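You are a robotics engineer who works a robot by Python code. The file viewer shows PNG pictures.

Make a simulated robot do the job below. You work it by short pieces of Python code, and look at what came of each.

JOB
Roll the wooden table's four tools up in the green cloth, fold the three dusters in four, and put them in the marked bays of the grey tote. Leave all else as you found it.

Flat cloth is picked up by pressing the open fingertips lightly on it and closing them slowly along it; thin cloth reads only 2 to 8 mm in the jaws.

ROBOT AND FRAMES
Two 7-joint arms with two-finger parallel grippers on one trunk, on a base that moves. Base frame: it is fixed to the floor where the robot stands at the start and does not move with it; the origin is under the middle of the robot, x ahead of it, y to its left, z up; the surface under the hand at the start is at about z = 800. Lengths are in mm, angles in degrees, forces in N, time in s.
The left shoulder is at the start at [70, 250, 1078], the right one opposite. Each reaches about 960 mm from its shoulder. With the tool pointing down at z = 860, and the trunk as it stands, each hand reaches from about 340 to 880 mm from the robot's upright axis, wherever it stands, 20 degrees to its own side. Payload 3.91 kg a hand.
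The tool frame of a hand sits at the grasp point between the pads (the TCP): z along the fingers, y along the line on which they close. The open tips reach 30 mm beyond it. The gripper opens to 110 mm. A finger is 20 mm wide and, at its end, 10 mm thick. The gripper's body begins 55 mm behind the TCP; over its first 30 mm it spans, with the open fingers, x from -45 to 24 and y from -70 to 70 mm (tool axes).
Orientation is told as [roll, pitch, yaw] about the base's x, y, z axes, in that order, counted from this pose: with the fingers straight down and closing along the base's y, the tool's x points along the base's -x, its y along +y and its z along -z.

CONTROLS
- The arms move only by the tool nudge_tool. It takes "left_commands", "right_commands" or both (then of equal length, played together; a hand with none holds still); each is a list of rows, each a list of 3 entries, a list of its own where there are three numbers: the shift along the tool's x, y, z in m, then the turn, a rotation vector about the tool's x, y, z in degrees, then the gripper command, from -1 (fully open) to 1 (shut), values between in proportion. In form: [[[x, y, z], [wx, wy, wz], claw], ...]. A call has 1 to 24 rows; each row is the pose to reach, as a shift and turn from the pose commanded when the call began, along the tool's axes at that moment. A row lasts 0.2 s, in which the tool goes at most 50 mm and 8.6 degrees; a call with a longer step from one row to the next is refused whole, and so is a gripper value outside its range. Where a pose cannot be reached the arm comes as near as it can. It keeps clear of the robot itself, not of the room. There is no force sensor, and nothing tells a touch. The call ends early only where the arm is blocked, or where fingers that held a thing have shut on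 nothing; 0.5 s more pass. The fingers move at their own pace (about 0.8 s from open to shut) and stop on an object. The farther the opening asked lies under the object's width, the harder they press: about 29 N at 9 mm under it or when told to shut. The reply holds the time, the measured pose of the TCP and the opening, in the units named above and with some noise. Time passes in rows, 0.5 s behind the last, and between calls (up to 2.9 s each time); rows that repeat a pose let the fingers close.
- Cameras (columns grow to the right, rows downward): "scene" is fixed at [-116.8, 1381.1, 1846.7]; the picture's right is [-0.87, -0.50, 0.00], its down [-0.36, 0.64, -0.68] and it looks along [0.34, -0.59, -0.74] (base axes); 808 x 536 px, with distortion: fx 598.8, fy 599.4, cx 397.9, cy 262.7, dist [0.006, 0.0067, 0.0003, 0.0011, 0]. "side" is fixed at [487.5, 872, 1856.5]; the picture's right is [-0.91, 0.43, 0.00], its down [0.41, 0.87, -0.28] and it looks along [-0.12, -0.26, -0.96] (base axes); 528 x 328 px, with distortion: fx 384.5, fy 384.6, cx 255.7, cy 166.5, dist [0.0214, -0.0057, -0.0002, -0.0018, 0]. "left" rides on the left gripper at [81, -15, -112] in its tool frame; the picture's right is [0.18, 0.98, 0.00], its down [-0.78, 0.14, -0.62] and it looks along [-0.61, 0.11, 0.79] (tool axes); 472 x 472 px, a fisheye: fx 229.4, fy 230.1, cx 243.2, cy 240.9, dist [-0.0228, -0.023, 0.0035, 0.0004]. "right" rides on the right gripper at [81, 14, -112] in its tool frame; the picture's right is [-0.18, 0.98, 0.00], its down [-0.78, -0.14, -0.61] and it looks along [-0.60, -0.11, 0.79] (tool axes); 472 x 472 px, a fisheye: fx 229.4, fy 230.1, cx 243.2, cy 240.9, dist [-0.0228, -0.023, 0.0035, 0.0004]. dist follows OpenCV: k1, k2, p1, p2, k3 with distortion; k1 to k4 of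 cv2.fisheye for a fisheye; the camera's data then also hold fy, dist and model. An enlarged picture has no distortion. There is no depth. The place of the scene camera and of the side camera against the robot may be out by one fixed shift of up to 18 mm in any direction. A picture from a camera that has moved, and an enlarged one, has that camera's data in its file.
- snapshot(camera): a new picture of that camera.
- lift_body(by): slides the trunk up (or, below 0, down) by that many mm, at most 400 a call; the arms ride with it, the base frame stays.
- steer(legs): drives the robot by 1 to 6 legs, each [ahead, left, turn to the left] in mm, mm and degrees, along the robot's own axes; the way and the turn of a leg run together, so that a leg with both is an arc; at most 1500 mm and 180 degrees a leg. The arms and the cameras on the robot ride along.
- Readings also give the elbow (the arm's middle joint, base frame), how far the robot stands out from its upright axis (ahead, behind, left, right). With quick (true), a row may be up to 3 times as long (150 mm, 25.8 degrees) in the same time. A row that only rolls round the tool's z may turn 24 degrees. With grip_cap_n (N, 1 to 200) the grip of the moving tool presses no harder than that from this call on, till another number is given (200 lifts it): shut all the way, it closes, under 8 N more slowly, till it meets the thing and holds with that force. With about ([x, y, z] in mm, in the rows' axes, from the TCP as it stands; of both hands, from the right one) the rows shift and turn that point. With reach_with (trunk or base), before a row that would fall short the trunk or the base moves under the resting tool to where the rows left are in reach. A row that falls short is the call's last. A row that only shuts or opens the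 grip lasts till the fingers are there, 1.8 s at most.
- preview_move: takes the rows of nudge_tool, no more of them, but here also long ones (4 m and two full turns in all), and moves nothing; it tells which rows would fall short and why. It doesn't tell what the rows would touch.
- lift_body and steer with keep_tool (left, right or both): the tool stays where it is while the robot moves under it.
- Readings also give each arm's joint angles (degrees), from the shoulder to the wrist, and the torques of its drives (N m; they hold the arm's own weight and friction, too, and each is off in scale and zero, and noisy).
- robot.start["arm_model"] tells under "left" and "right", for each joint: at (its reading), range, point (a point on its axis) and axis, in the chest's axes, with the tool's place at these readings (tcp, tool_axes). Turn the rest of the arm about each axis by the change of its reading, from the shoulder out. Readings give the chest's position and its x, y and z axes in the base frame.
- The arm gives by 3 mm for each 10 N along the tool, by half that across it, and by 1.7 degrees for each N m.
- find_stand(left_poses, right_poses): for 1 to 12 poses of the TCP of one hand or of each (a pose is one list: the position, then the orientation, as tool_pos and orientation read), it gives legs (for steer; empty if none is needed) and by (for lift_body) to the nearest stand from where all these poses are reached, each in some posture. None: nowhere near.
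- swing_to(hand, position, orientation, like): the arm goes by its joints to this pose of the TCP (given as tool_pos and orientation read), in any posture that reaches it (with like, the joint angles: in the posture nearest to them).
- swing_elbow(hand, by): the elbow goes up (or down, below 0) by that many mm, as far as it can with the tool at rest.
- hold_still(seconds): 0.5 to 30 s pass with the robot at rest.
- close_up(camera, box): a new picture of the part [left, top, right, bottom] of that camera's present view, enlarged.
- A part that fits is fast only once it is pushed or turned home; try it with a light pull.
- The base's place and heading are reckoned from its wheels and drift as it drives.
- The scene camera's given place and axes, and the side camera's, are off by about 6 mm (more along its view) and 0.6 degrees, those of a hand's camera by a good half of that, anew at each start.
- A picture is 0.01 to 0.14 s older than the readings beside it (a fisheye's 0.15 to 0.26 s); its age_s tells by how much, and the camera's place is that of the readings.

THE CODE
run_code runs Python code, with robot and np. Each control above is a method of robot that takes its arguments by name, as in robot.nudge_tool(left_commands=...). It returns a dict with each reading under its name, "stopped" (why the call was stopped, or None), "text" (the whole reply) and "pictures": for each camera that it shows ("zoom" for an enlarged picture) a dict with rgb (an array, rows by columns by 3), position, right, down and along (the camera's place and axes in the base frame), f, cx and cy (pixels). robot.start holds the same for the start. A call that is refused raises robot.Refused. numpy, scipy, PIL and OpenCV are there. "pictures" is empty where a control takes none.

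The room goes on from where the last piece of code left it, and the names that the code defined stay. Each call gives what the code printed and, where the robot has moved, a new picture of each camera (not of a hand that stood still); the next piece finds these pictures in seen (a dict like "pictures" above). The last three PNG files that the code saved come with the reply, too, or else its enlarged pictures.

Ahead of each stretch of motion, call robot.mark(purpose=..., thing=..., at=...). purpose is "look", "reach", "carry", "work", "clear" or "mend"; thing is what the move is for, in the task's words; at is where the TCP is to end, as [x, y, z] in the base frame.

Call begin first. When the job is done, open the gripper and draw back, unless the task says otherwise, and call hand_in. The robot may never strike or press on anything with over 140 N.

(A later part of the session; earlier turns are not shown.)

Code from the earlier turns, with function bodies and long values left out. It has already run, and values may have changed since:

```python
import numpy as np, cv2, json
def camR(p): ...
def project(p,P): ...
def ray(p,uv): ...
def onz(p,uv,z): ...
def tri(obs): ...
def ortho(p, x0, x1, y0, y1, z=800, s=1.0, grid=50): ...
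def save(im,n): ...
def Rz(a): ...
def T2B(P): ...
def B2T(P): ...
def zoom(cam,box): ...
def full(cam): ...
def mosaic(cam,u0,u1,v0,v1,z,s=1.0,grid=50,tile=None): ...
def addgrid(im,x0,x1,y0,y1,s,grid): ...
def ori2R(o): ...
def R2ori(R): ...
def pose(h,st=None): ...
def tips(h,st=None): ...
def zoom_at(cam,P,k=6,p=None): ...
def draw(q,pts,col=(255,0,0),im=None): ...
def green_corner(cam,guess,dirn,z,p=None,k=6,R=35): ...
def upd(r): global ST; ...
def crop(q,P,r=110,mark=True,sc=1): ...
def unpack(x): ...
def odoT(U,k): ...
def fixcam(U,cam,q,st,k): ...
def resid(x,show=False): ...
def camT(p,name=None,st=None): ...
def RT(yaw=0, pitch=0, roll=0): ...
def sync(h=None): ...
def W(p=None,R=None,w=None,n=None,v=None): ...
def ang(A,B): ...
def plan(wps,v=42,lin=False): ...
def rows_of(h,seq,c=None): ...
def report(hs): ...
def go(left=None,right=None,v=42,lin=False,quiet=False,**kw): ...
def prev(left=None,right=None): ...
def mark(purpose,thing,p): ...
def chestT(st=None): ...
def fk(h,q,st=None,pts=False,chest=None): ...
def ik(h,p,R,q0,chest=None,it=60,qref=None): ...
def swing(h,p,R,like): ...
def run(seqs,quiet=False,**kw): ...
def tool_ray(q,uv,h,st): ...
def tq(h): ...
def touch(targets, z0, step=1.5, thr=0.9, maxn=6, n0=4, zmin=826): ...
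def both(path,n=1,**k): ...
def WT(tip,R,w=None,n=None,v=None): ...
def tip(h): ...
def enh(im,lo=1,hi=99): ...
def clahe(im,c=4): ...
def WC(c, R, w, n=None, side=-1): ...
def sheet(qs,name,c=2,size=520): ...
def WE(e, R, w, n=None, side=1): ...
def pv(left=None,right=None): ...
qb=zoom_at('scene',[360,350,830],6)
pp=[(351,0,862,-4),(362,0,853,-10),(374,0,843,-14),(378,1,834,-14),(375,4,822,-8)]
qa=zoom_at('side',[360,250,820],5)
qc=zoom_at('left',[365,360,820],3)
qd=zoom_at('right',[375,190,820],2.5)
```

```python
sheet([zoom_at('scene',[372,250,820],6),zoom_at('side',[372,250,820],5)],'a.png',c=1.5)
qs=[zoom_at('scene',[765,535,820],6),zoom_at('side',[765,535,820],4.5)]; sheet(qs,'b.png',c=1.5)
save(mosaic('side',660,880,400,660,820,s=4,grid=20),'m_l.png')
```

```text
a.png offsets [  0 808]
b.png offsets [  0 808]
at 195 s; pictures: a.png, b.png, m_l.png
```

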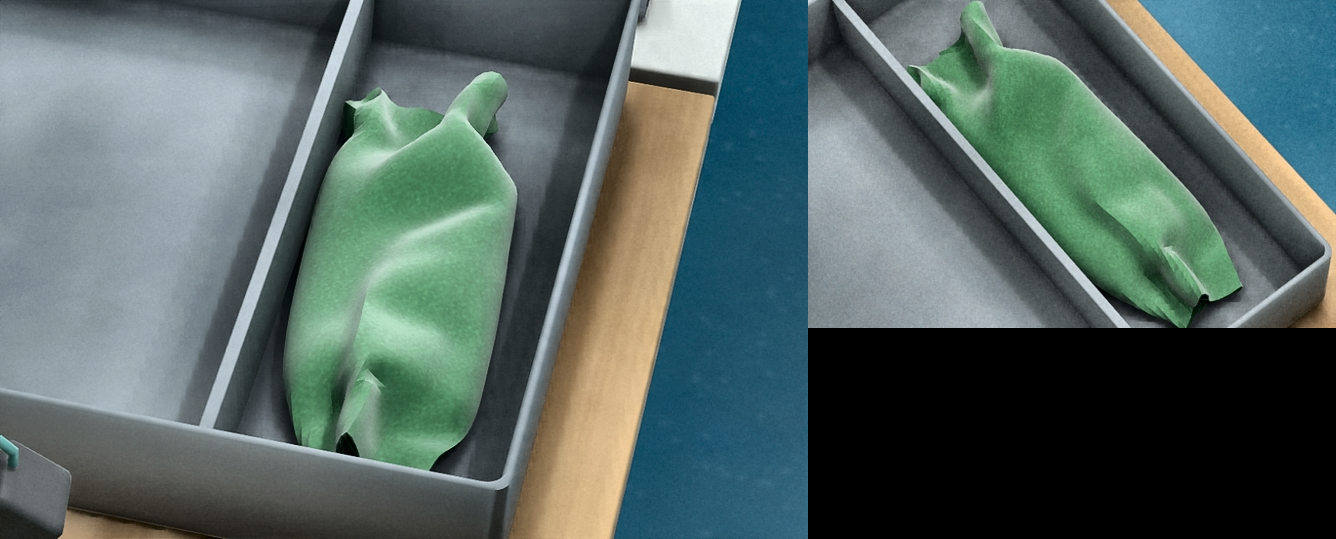

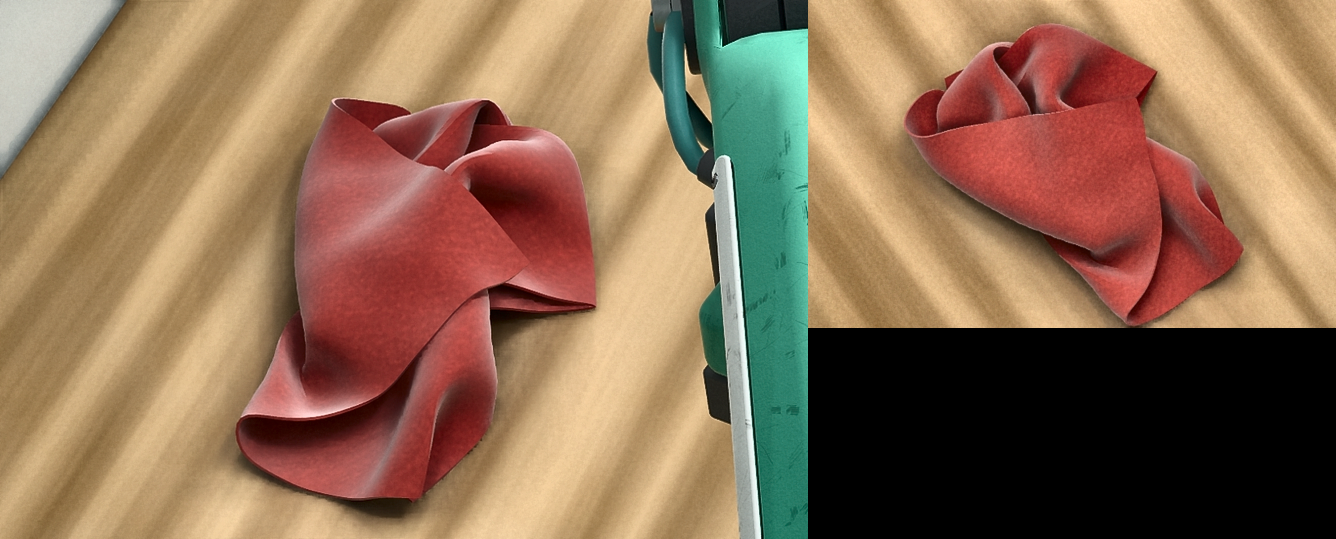

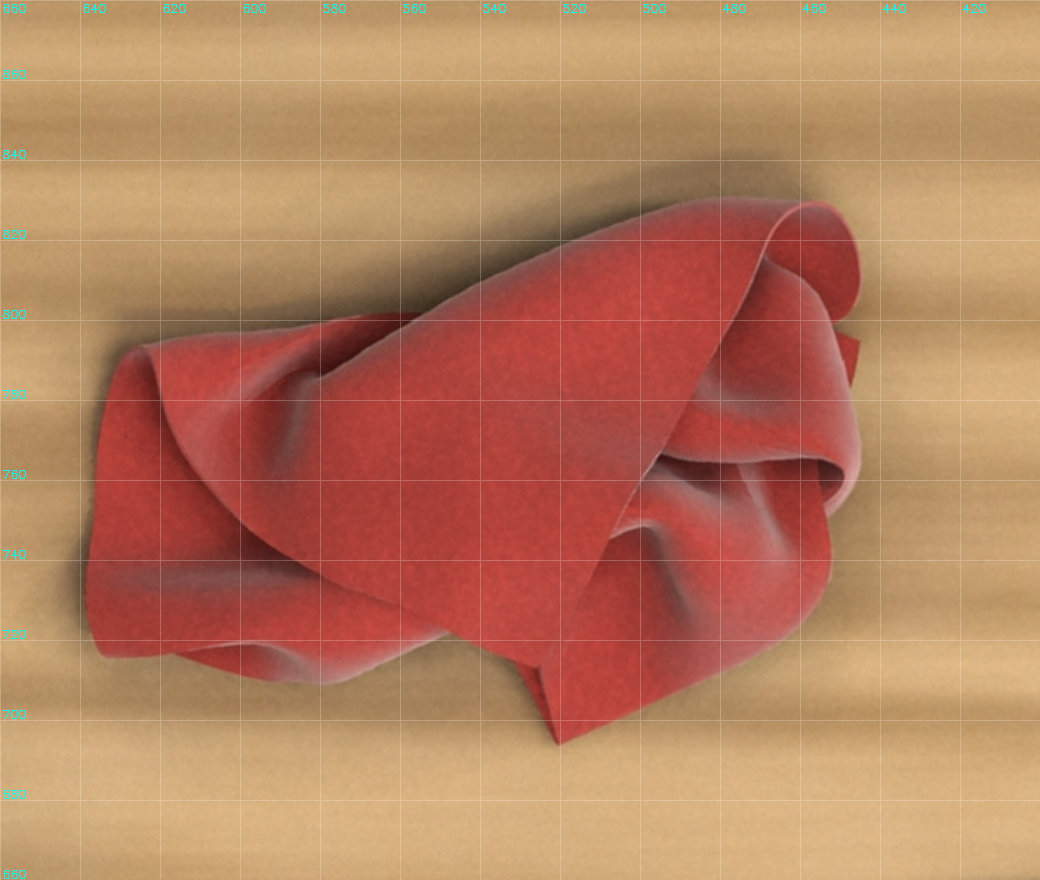

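```python
def edge3d(qa,ptsA,qb,ptsB,n=200):
    # polyline A points matched to the closest-ray point on polyline B
    B=np.array(ptsB,float); t=np.r_[0,np.cumsum(np.linalg.norm(np.diff(B,axis=0),axis=1))]; tt=np.linspace(0,t[-1],n)
    Bs=np.c_[np.interp(tt,t,B[:,0]),np.interp(tt,t,B[:,1])]; out=[]
    for a in ptsA:
        best=min((tri([(qa,a),(qb,b)]) for b in Bs),key=lambda r:r[1][0]); out.append(best[0])
    return np.array(out)
qa,qb=qs
for n,a,b in [('C1',(528,264),(1137-808,98)),('tip',(595,307),(1157-808,72)),('C2',(416,501),(1244-808,250)),('loopL',(236,432),(1130-808,326)),('loopR',(331,100),(905-808,122))]:
    print(n,tri([(qa,a),(qb,b)]))
def big(cam,P,k=12,sc=None,c=1.5):
    q=zoom_at(cam,P,k); return q
q1=zoom_at('scene',[718,625,812],10); q2=zoom_at('side',[718,625,812],10); sheet([q1,q2],'a.png',c=2)
q3=zoom_at('scene',[712,522,820],10); q4=zoom_at('side',[712,522,820],10); sheet([q3,q4],'b.png',c=2)
sheet([zoom_at('right',[750,540,820],6)],'m_l.png',c=2)
```

```text
C1 (array([712.68, 529.64, 835.74]), [0.8204769918490535, 0.8204769918490961])
tip (array([694.52, 517.8 , 803.88]), [0.21232857608109182, 0.2123285760810485])
C2 (array([716.75, 634.94, 813.25]), [0.3893659840675703, 0.3893659840676373])
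loopL (array([792.27, 628.28, 820.93]), [0.08450966264589745, 0.08450966264590314])
loopR (array([829.55, 455.33, 824.64]), [3.562497877432162, 3.5624978774323837])
a.png offsets [  0 808]
b.png offsets [  0 808]
m_l.png offsets [0]
at 195 s; pictures: a.png, b.png, m_l.png
```

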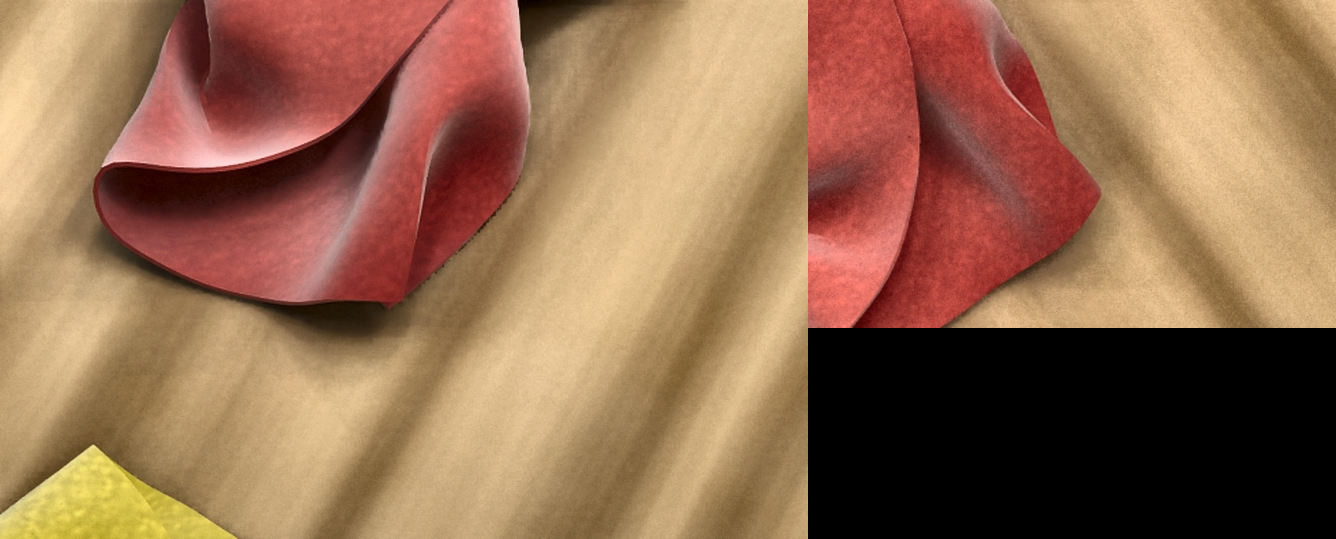

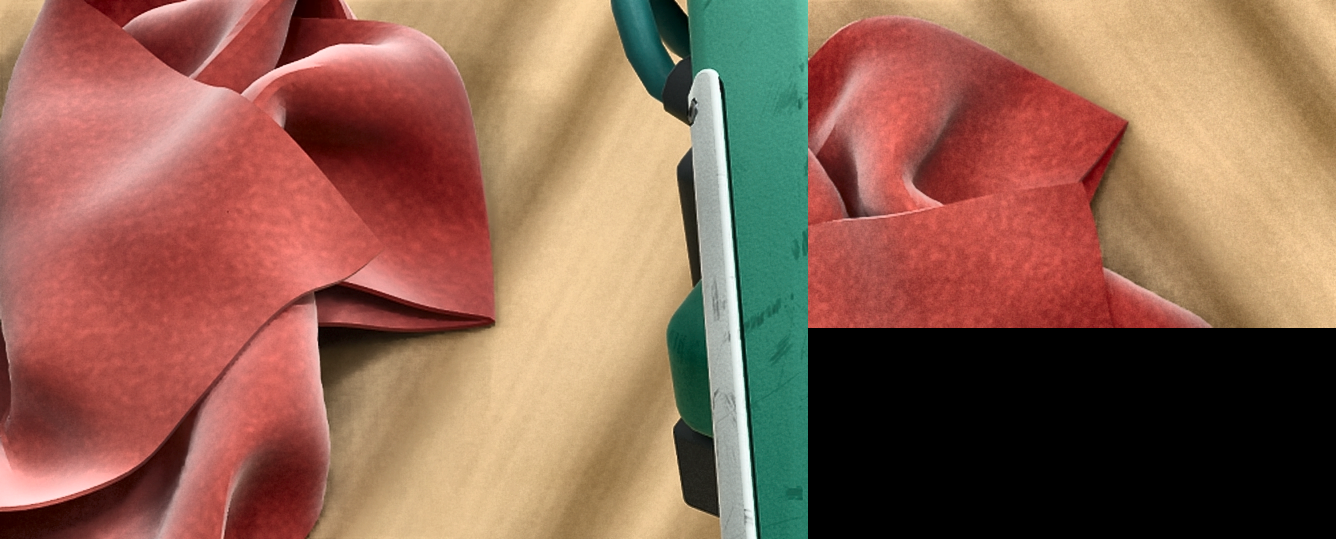

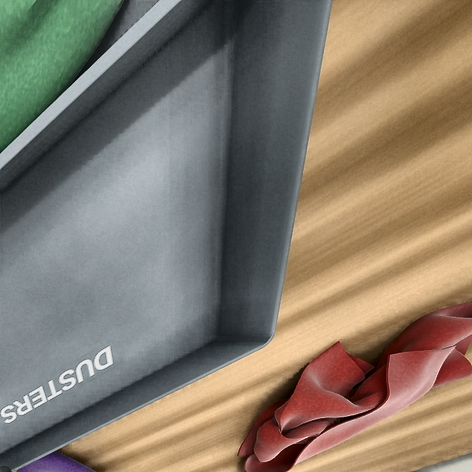

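```python
eB=edge3d(q3,[(382,254),(350,213),(310,165),(270,122),(243,95)],q4,[(1080-808,183),(1020-808,190),(940-808,206),(870-808,217),(810-808,224)])
eA=edge3d(q3,[(382,254),(345,278),(310,293),(270,320)],q4,[(1080-808,183),(1095-808,225),(1103-808,270),(1110-808,327)])
print(eB,eA)
R5=RT(-90,55)
pv(right=[W([600,420,1000],RT(-60,30),30),WT([690,533,868],R5,26),WT([728,533,832],R5),WT([700,540,930],RT(-90,45)),WT([560,570,1200],RT(-90,25))])
for p,R in[([560,570,1230],RT(-90,0)),([560,570,1230],RT(-90,25)),([520,570,1230],RT(-90,15))]:
    print([np.round(a,0) for a in ik('right',np.array(p,float),R,[110,15,-100,90,-80,90,-30])])
```

```text
[[715.66 526.28 829.78]
 [724.48 522.01 836.78]
 [734.62 518.35 846.37]
 [745.66 513.74 853.03]
 [753.96 509.43 855.47]] [[713.46 530.   834.22]
 [717.08 541.98 837.36]
 [721.24 551.25 840.68]
 [726.85 561.21 840.29]]
every row is in reach
[array([ 128.,    5., -105.,   52.,  -53.,  105.,  -42.]), np.float64(0.0), np.float64(0.0), array([ 309.,  320., 1310.])]
[array([129.,  14., -97.,  74., -76.,  90., -30.]), np.float64(0.0), np.float64(0.0), array([ 300.,  259., 1311.])]
[array([131.,  14., -99.,  75., -65.,  95., -30.]), np.float64(0.0), np.float64(0.0), array([ 290.,  259., 1324.])]
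at 195 s; pictures: scene, side
```

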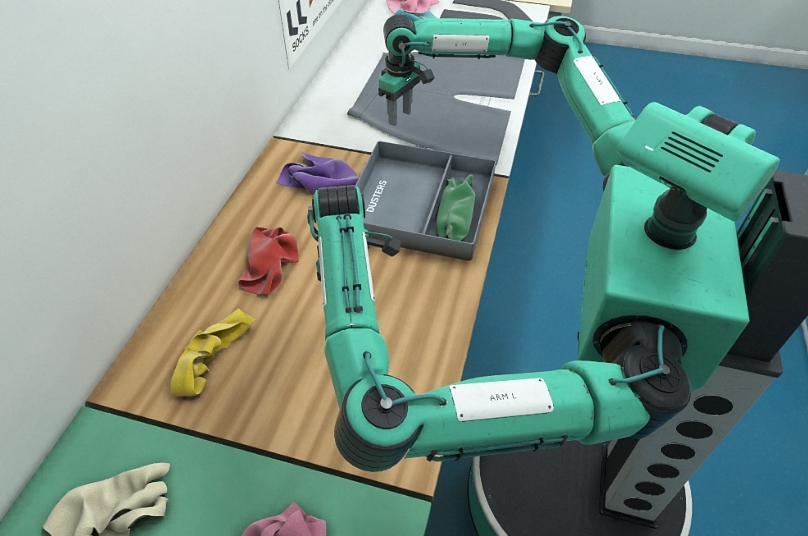

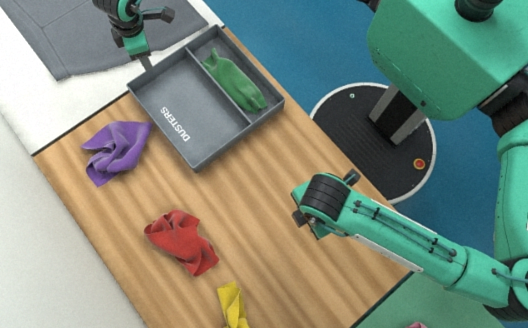

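```python
R5=RT(-90,65); oRw=np.array([1.5,0.5,-1.5]); oLw=np.array([3.5,-2,2])
wl=[W([520,780,1010],RT(-50,0,-25),45),W([540,830,990],RT(-90,0,-55),40),W()]
wr=[W([590,350,1000],RT(-55,25),40),WT(oRw+[660,515,885],RT(-88,58),34),WT(oRw+[690,531,858],R5,34,n=2)]
if pv(wl,wr):
    mark('reach','corner of the red duster',WT([730,531,839],R5)['p'])
    go(left=wl,right=wr)
    q1=zoom_at('right',[715,531,838],3); save(draw(q1,[[712.7,529.6,835.7]],(0,255,0)),'a.png')
```

```text
every row is in reach
t 198.6 rows 14
  left: at [540.  829.7 990. ] err [-0.  -0.3  0. ] ang 0.3 w 41.8 q [74.4, 55.3, -62.2, 91.0, 127.2, -74.0, -58.5] tq [22.77, 2.02, 11.9, 2.54, 0.73, 0.46, 0.09]
  right: at [664.  531.4 869.3] err [-0.3 -0.1  0.1] ang 0.1 w 35.7 q [94.1, 22.2, -112.4, 96.0, -159.3, 66.7, 13.5] tq [26.1, -1.0, 9.59, -1.02, -0.76, 0.3, 0.08]
at 199 s; pictures: scene, right, left, side, a.png
```

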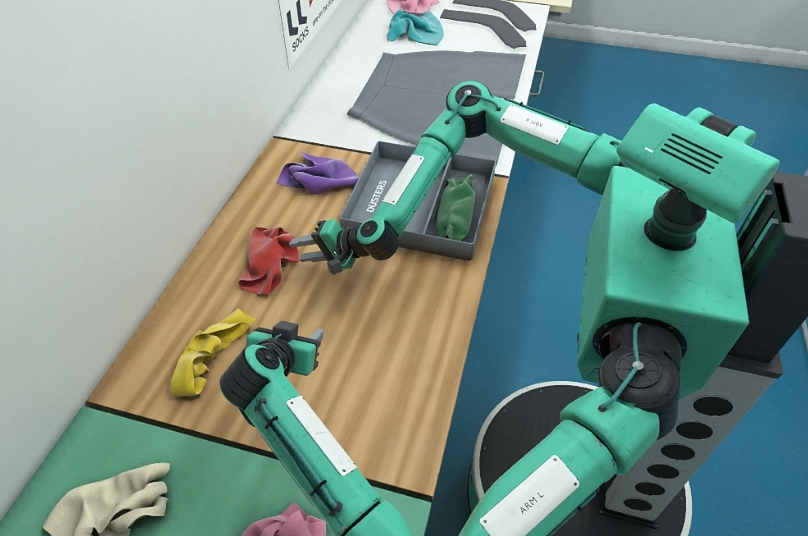

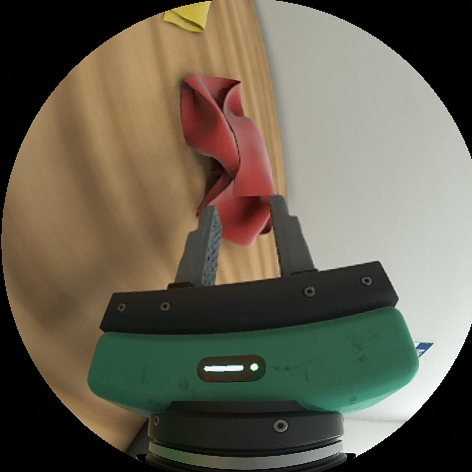

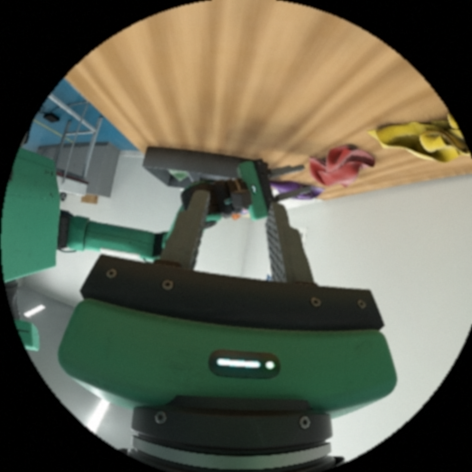

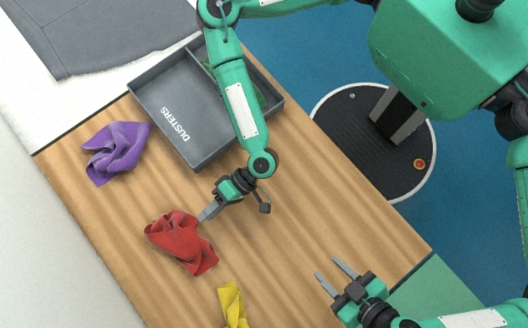

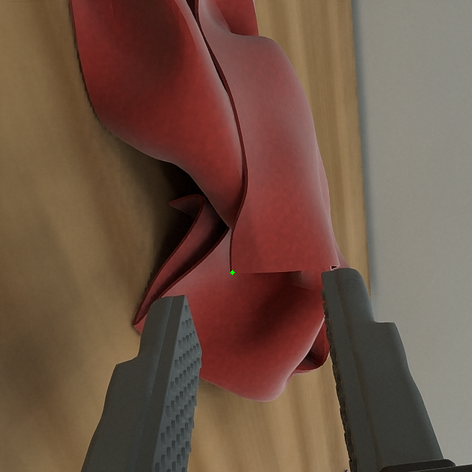

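```python
go(right=[WT(oRw+[712,529,846],R5,34,n=2),WT(oRw+[730,529,840],R5,32,n=2)],quiet=True)
q0=zoom_at('right',[722,531,838],4)
go(right=[W(w=0,n=3)])
q1=zoom_at('right',[722,531,838],4); sheet([q0,q1,zoom_at('side',[722,531,838],8)],'a.png',c=1.5)
```

```text
t 210.6 rows 3
  right: at [704.5 530.  850.6] err [ 0.2  0.5 -0.6] ang 0.1 w 2.1 q [91.6, 20.0, -112.2, 87.1, -159.9, 60.9, 11.9] tq [26.42, -0.59, 9.04, -0.86, -0.79, 0.29, 0.12]
a.png offsets [  0 472 944]
at 211 s; pictures: scene, right, side, a.png
```

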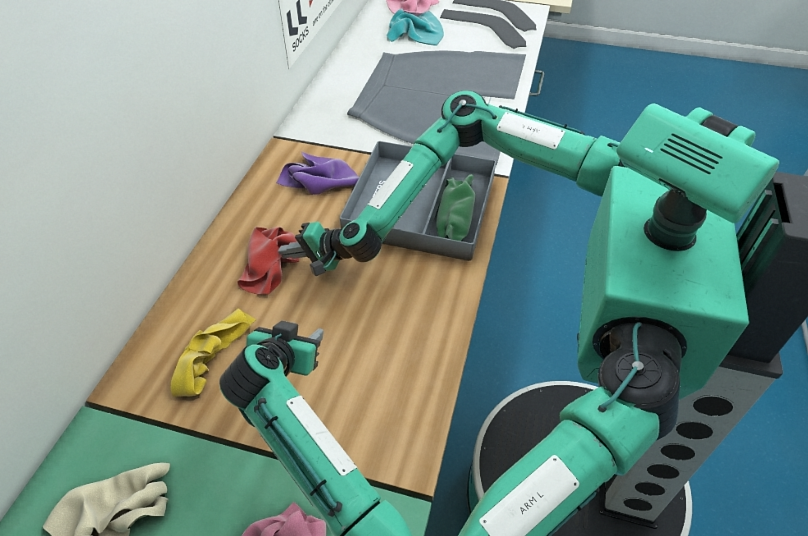

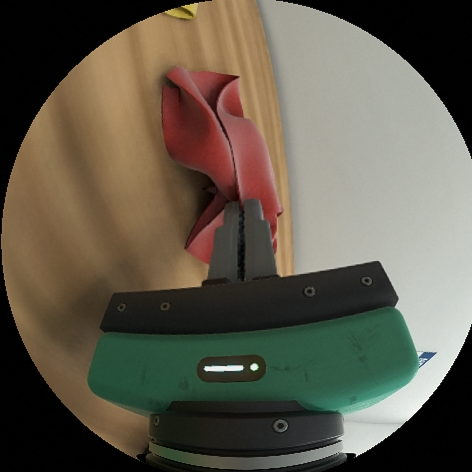

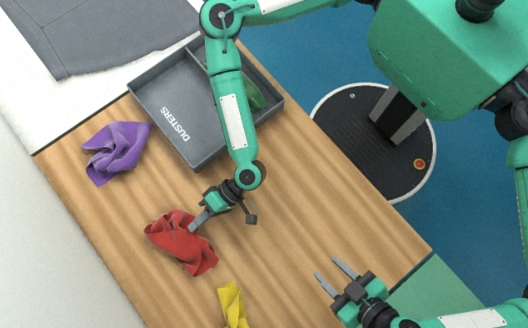

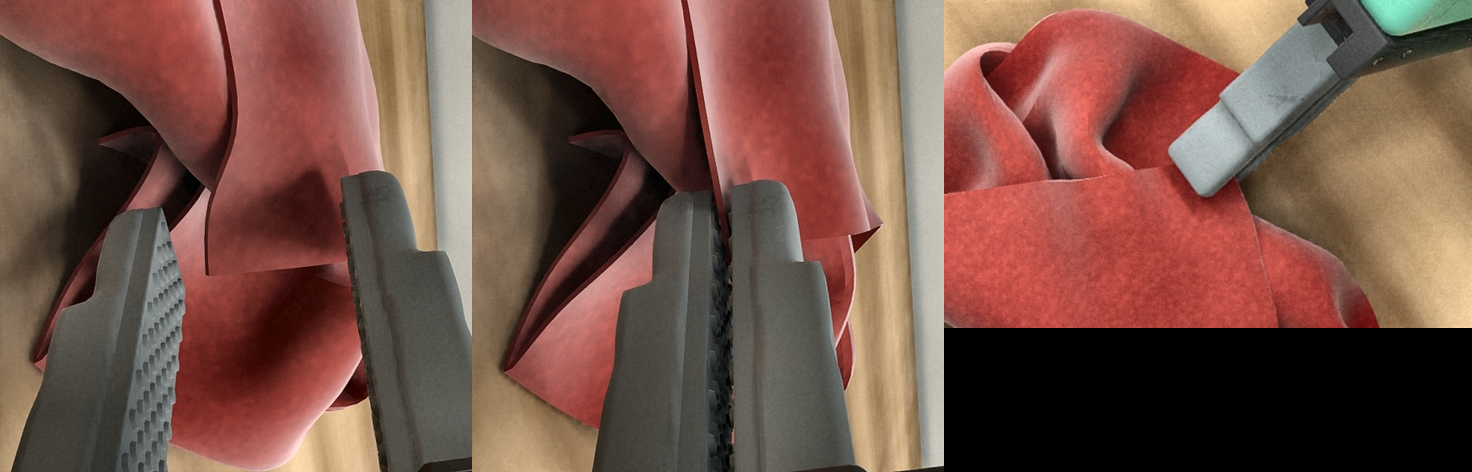

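```python
wr=[WT([725,533,930],RT(-90,52)),WT([670,548,1090],RT(-90,32)),WT([580,565,1215],RT(-90,15),n=4),WT([565,568,1225],RT(-90,14),n=2)]
mark('work','shake out the red duster',wr[-1]['p'])
go(right=wr)
sheet([zoom_at('scene',[565,568,1030],2.3),zoom_at('left',[565,568,1030],1.5)],'a.png',c=1.5)
```

```text
t 214.3 rows 14
  right: at [ 558.   567.6 1253.9] err [ 0.2 -0.4 -0.2] ang 0.2 w 1.7 q [124.6, 10.9, -87.6, 63.3, -74.5, 104.4, -34.7] tq [24.25, 1.71, 7.39, -3.81, -0.23, -0.05, 0.14]
a.png offsets [  0 808]
at 216 s; pictures: scene, right, side, a.png
```

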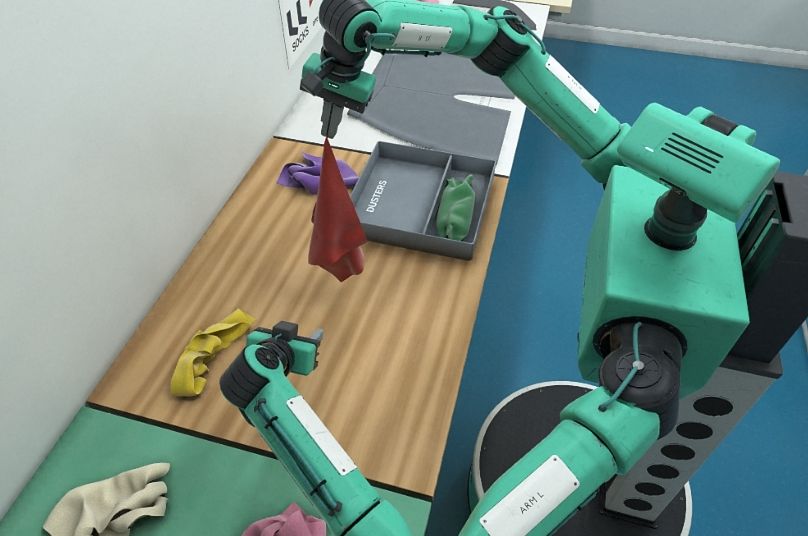

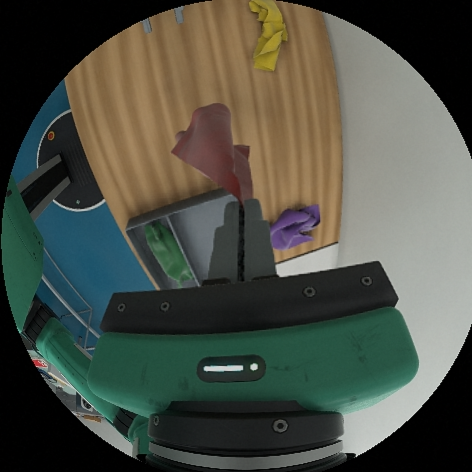

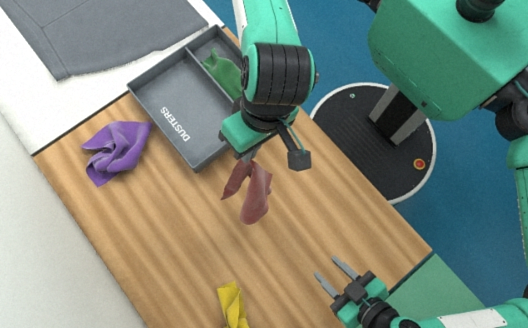

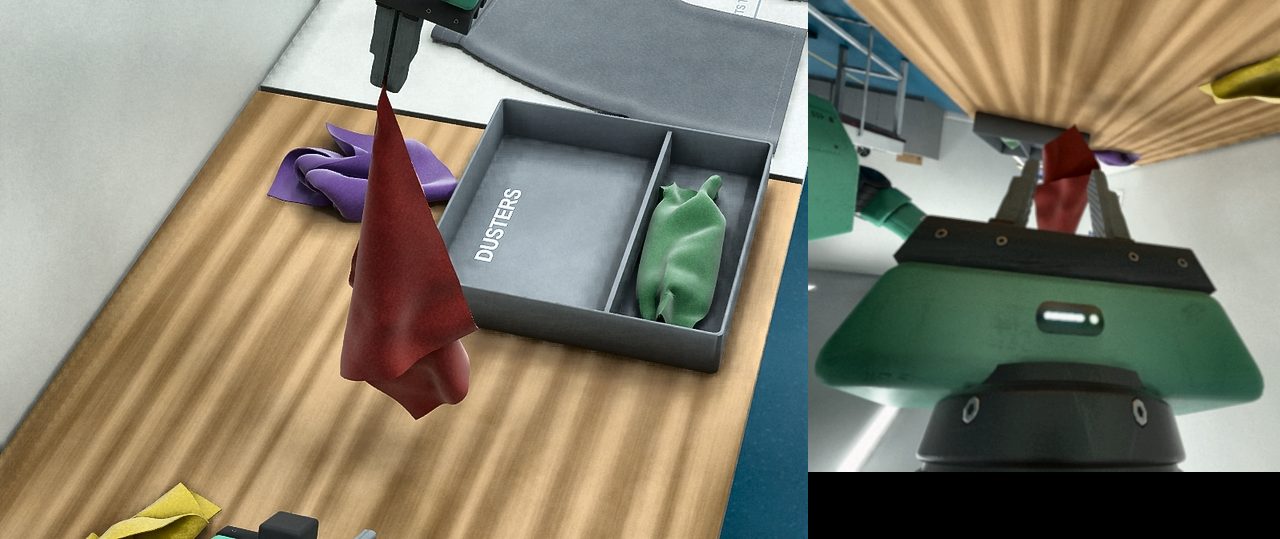

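```python
qa=zoom_at('scene',[545,590,960],5); qb=zoom_at('side',[545,590,990],5); qc=zoom_at('right',[545,590,990],4); qd=zoom_at('left',[545,590,930],4)
sheet([qa,qd],'a.png',c=2); sheet([qb,qc],'b.png',c=2)
```

```text
a.png offsets [  0 808]
b.png offsets [  0 528]
at 217 s; pictures: a.png, b.png
```

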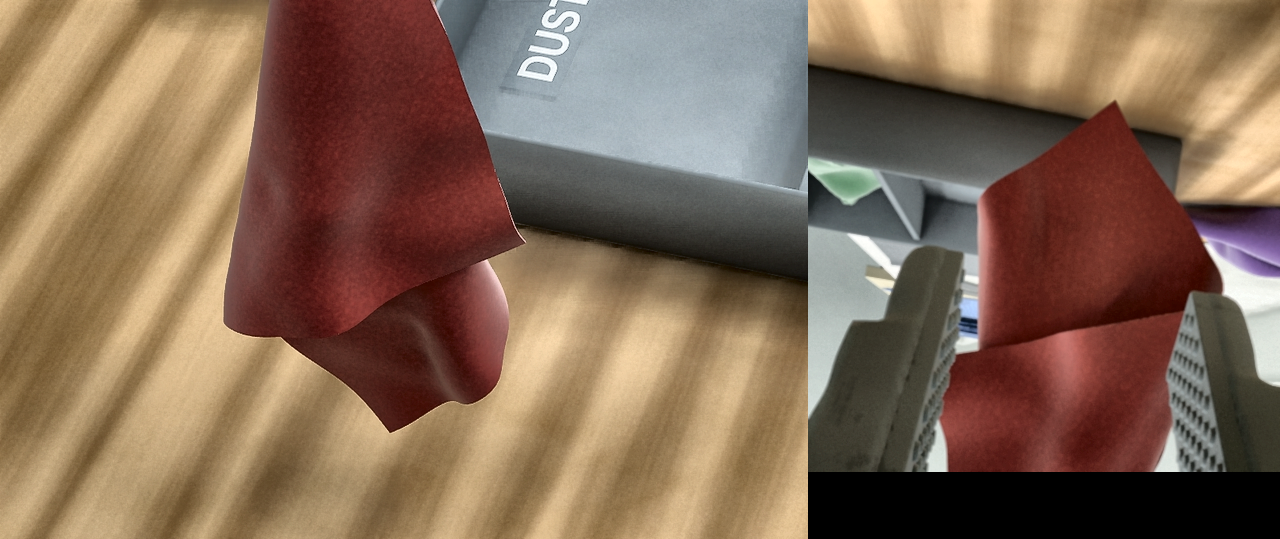

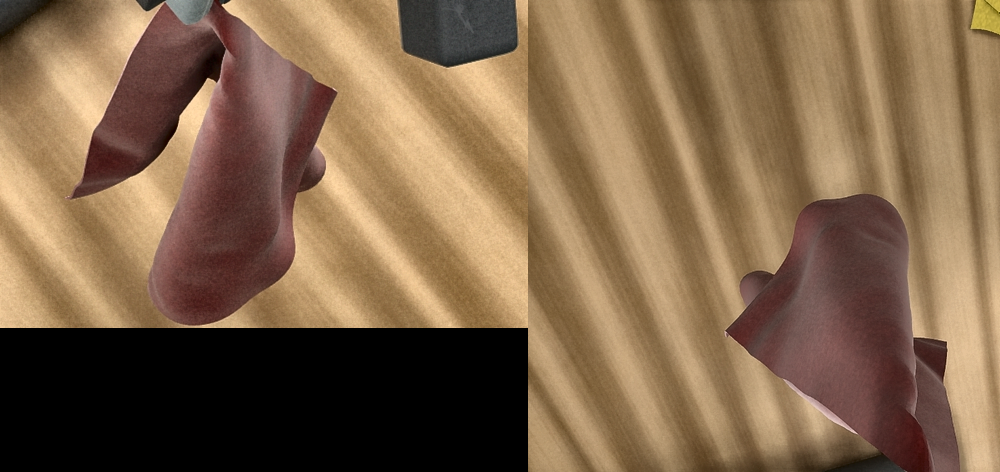

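```python
A=tri([(qa,(526,242)),(qb,(336,90)),(qc,(725-528,333))]); print('A',A)
D=tri([(qa,(390,432)),(qd,(1115-808,100))]); print('D',D)
B=tri([(qb,(68,199)),(qc,(947-528,343))]); print('B',B)
t=tip('right')-oRw; print(np.linalg.norm(A[0]-t),np.linalg.norm(D[0]-t),np.linalg.norm(B[0]-t))
e1=edge3d(qa,[(510,215),(497,178),(483,132)],qb,[(336,90),(300,68),(260,42),(213,5)]); print(e1)
e2=edge3d(qa,[(495,257),(455,272),(410,291)],qb,[(336,90),(322,130),(303,175),(292,215),(295,255)]); print(e2)
e2=edge3d(qa,[(495,257),(455,272),(410,291)],qc,[(725-528,333),(750-528,306),(778-528,275),(795-528,232)]); print(e2)
```

```text
A (array([495.72, 581.3 , 982.03]), [0.045781669165975224, 0.36964031685453197, 0.39521431412903246])
D (array([561.32, 589.35, 854.46]), [1.4476184435613222, 1.4476184435613064])
B (array([624.65, 543.13, 977.24]), [0.27088643002074275, 0.2708864300208089])
254.06763340101458 372.68703926738317 257.8081782273843
[[ 500.07  584.38  999.58]
 [ 504.44  586.37 1020.43]
 [ 511.19  580.73 1038.26]]
[[506.87 587.58 976.56]
 [521.48 595.57 971.65]
 [537.57 605.12 965.67]]
[[507.   587.29 976.22]
 [521.65 594.86 970.94]
 [537.61 605.02 965.54]]
at 217 s; pictures: none, as the robot has not moved
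```

```python
def Rfrom(z,x):
    z=np.array(z,float); z/=np.linalg.norm(z); x=np.array(x,float); x=x-z*(x@z); x/=np.linalg.norm(x); return np.c_[x,np.cross(z,x),z]
Rl=Rfrom([0.66,-0.72,-0.22],[0,0,-1])
wr=[WT([565,568,1212],RT(-165,12,3))]; wl=[WT([500,705,985],Rl,40)]
if pv(wl,wr):
    mark('reach','second corner of the red duster',[545,650,970])
    go(left=wl,right=wr)
    upd(robot.hold_still(seconds=1.0))
    qa=zoom_at('scene',[555,630,965],6); qb=zoom_at('side',[555,620,975],6); qc=zoom_at('right',[555,620,975],4); qd=zoom_at('left',[555,630,965],3)
    sheet([qa,qd],'a.png',c=2); sheet([qb,qc],'b.png',c=2)
```

```text
every row is in reach
t 219.4 rows 10
  left: at [480.4 726.1 991.5] err [ 0.2 -0.4 -0.1] ang 0.3 w 41.8 q [62.5, 61.5, -63.7, 129.2, 45.2, -27.0, 36.4] tq [17.02, 4.86, 10.86, 2.73, -0.11, 0.84, 0.13]
  right: at [ 557.6  565.8 1241.2] err [-1.1 -0.7 -0.1] ang 0.1 w 1.7 q [126.5, 12.3, -93.4, 64.6, -67.4, 99.5, 40.3] tq [23.9, 1.06, 6.2, -4.16, -0.3, -0.05, 0.15]
a.png offsets [  0 808]
b.png offsets [  0 528]
at 221 s; pictures: scene, right, left, side, a.png, b.png
```

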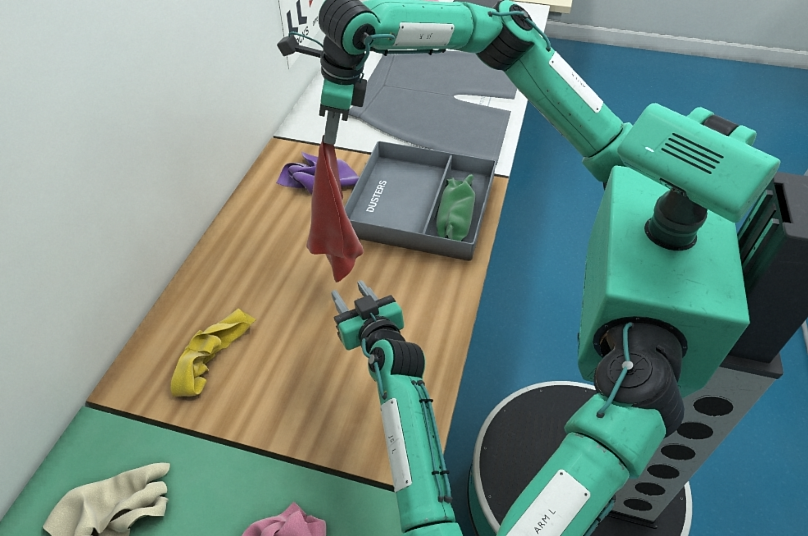

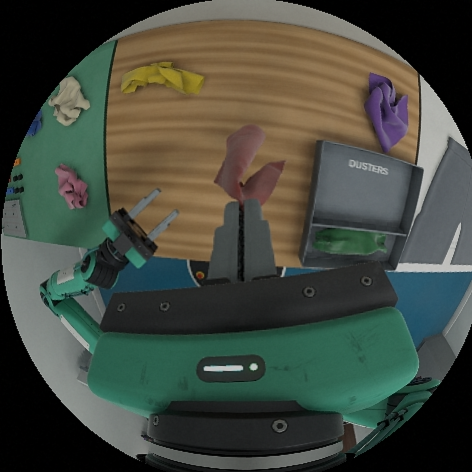

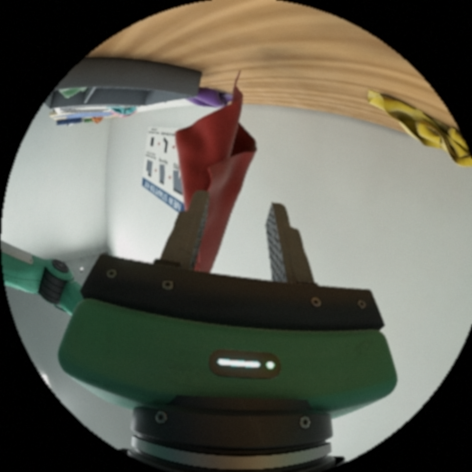

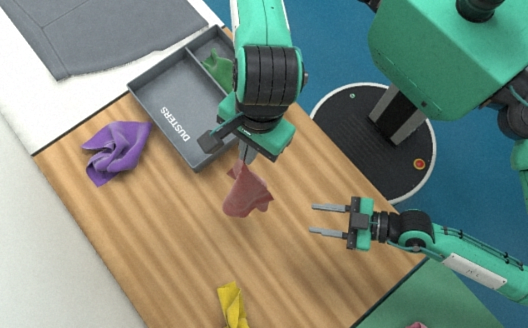

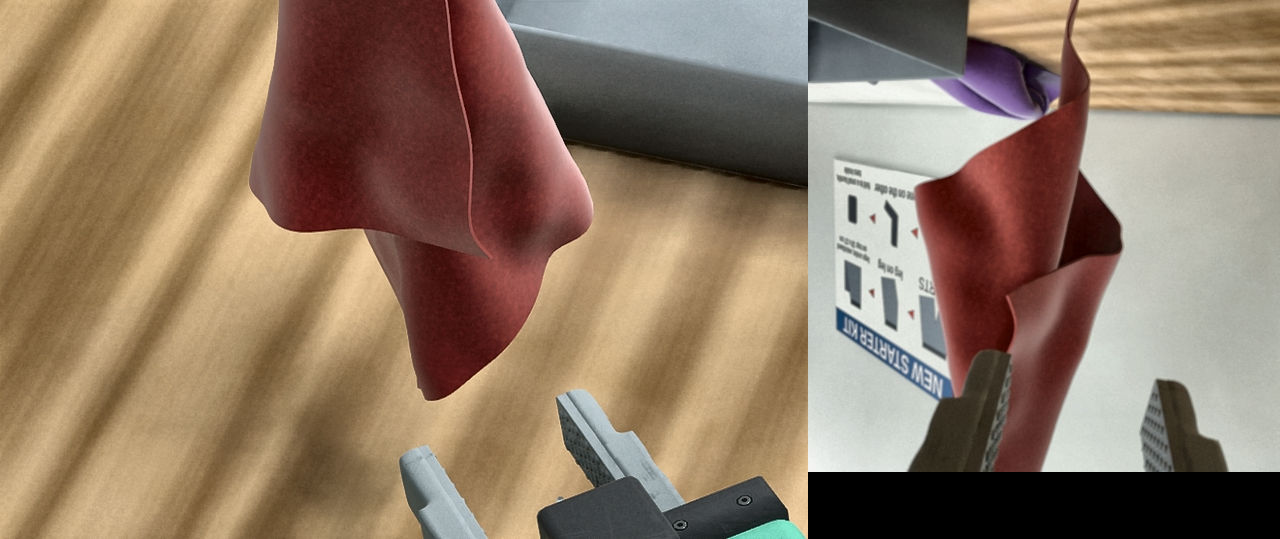

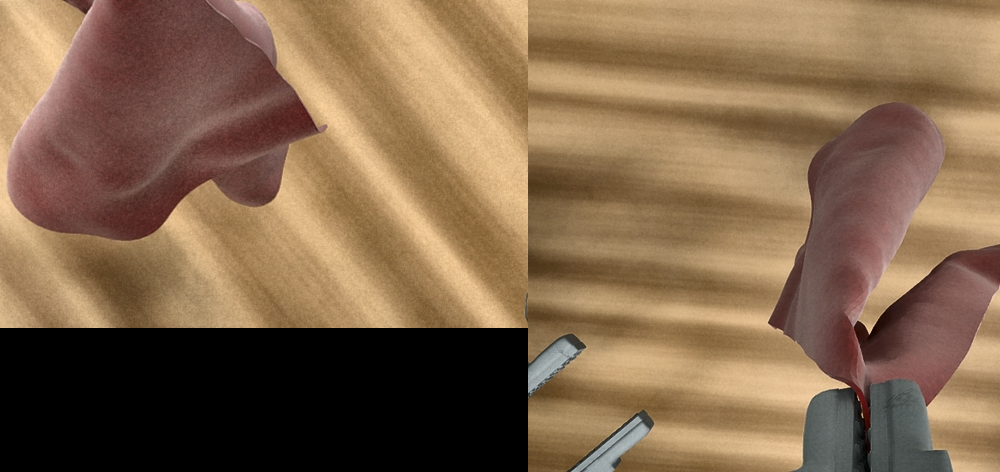

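```python
A=tri([(qa,(491,259)),(qb,(327,127)),(qc,(772-528,322)),(qd,(1005-808,296))]); print('A',A)
e1=edge3d(qa,[(472,232),(469,190),(470,150),(463,100)],qb,[(322,131),(300,97),(270,58),(240,30),(210,0)]); print(e1)
e2=edge3d(qa,[(470,255),(440,246),(400,236),(365,229)],qb,[(322,133),(290,143),(250,163),(212,181),(180,205)]); print(e2)
e2=edge3d(qa,[(470,255),(440,246),(400,236),(365,229)],qd,[(1005-808,296),(1030-808,281),(1060-808,269),(1090-808,257),(1120-808,252)]); print(e2)
```

```text
A (array([528.88, 623.6 , 972.01]), [1.6599397957432254, 2.3850827983129554, 1.8202035854974732, 2.2557176199455835])
[[ 532.41  623.66  984.96]
 [ 534.06  620.13 1000.48]
 [ 535.14  613.67 1012.35]
 [ 537.81  609.21 1030.08]]
[[536.33 619.24 967.93]
 [548.68 615.06 964.35]
 [564.72 610.87 960.28]
 [578.54 608.17 956.96]]
[[535.36 621.61 970.63]
 [547.82 616.94 966.55]
 [563.99 612.5  962.13]
 [578.02 609.31 958.25]]
at 221 s; pictures: none, as the robot has not moved
```

```python
Rl=Rfrom([0.72,-0.66,-0.2],[0,0.15,-1]); tg=np.array([546.5,616,976])+np.array([2,-1,1])
go(left=[WT(tg-35*Rl[:,2],Rl,36,n=2),WT(tg,Rl,30,n=2)],quiet=True)
q0=zoom_at('left',tg,4); s0=zoom_at('scene',tg,10)
go(left=[W(w=0,n=2)])
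sheet([q0,zoom_at('left',tg,4)],'a.png',c=2); sheet([s0,zoom_at('side',tg,8)],'b.png',c=2)
```

```text
t 223.1 rows 2
  left: at [526.8 634.  983.1] err [-0.  -0.9  0.1] ang 0.2 w 1.9 q [60.5, 41.9, -62.6, 122.0, 26.8, -40.6, 40.0] tq [20.88, 2.94, 10.87, 4.71, -0.31, 0.65, 0.13]
a.png offsets [  0 472]
b.png offsets [  0 808]
at 224 s; pictures: scene, left, side, a.png, b.png
```

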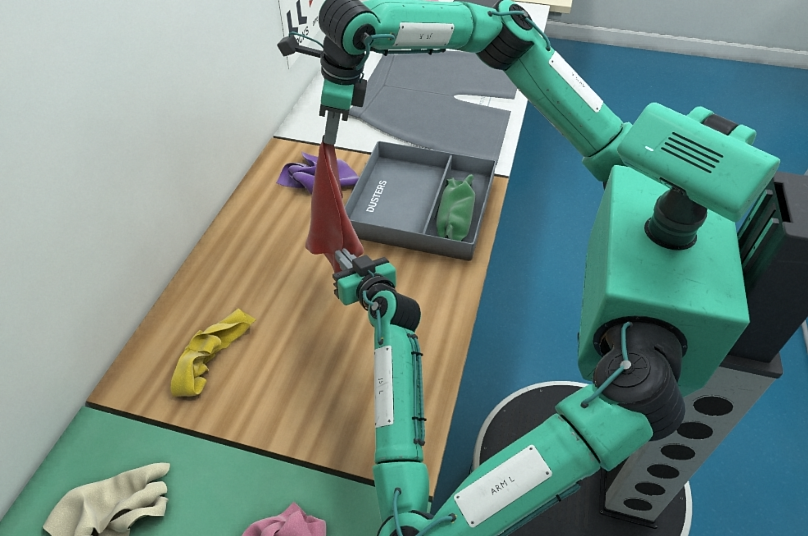

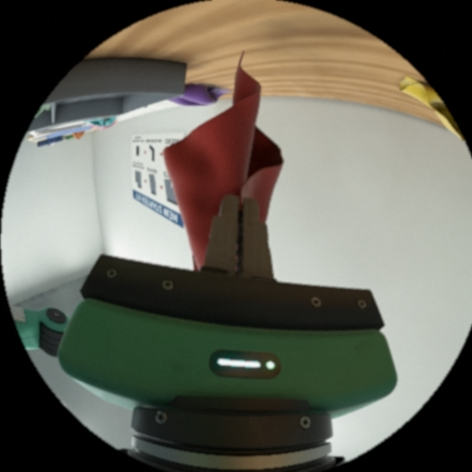

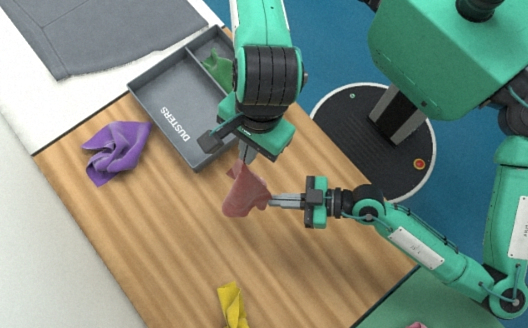

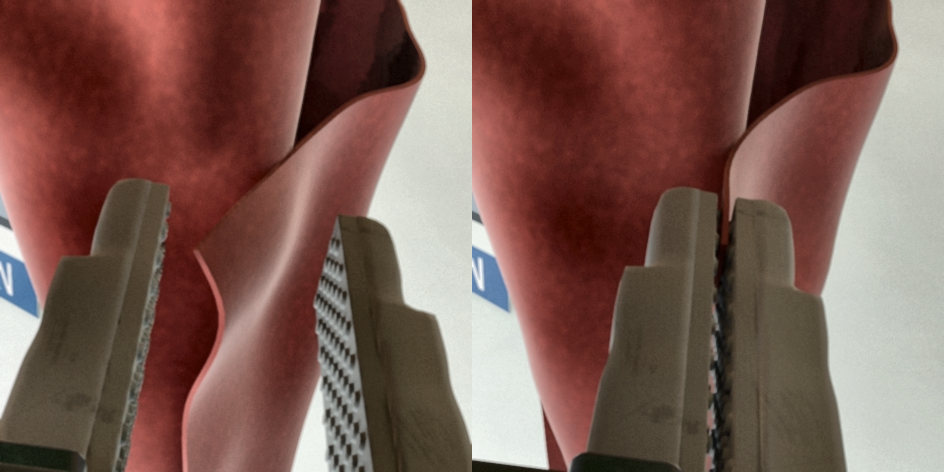

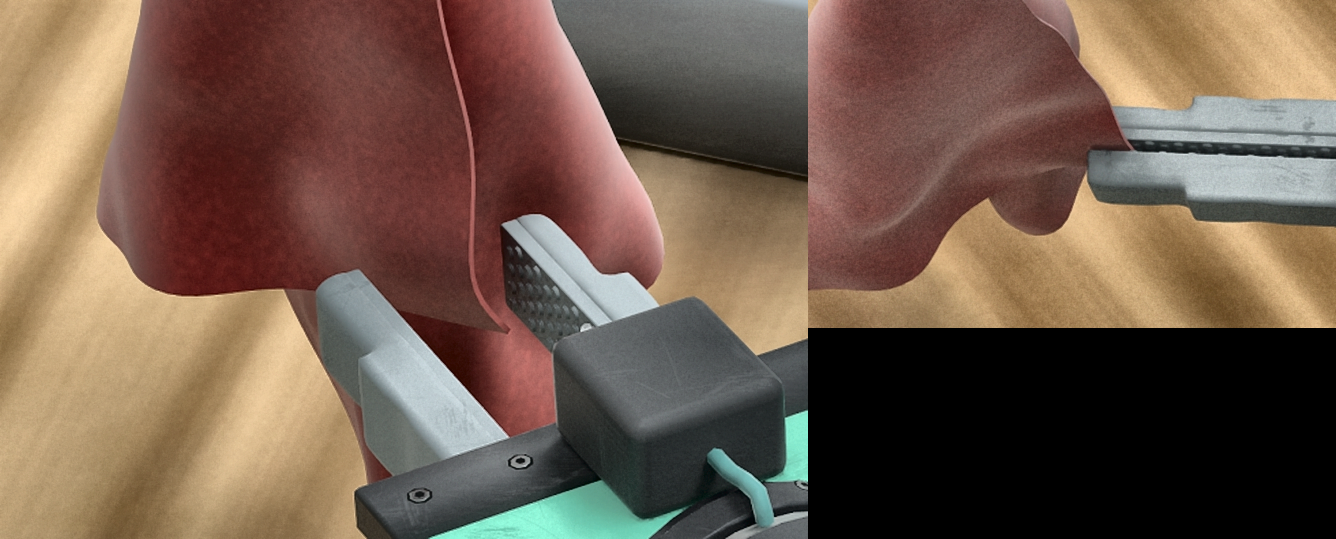

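```python
wl=[WT(oLw+[490,741,1105],RT(-90,0),n=12)]; wr=[WT(oRw+[490,499,1105],RT(-90,0))]
if pv(wl,wr):
    mark('work','spread the red duster',wl[-1]['p'])
    go(left=wl,right=wr)
    qa=zoom_at('scene',[490,620,980],3); qb=zoom_at('side',[490,620,980],3); qc=zoom_at('right',[490,600,980],2); qd=zoom_at('left',[490,680,980],2)
    sheet([qa,qd],'a.png',c=2); sheet([qb,qc],'b.png',c=2)
```

```text
every row is in reach
t 228.0 rows 12
  left: at [ 493.1  738.4 1137.2] err [-0.4 -0.6  0.2] ang 0.0 w 1.9 q [113.2, 32.3, -83.4, 89.9, 110.2, -108.3, -28.6] tq [24.34, -2.1, 10.59, -1.51, 0.25, -0.05, 0.1]
  right: at [ 490.9  498.6 1133.3] err [-0.6 -0.9 -0.2] ang 0.3 w 1.7 q [117.2, 26.3, -89.6, 88.2, -65.5, 102.7, -24.8] tq [23.02, -1.75, 8.61, -3.76, -0.01, 0.06, 0.09]
a.png offsets [  0 808]
b.png offsets [  0 528]
at 229 s; pictures: scene, right, left, side, a.png, b.png
```

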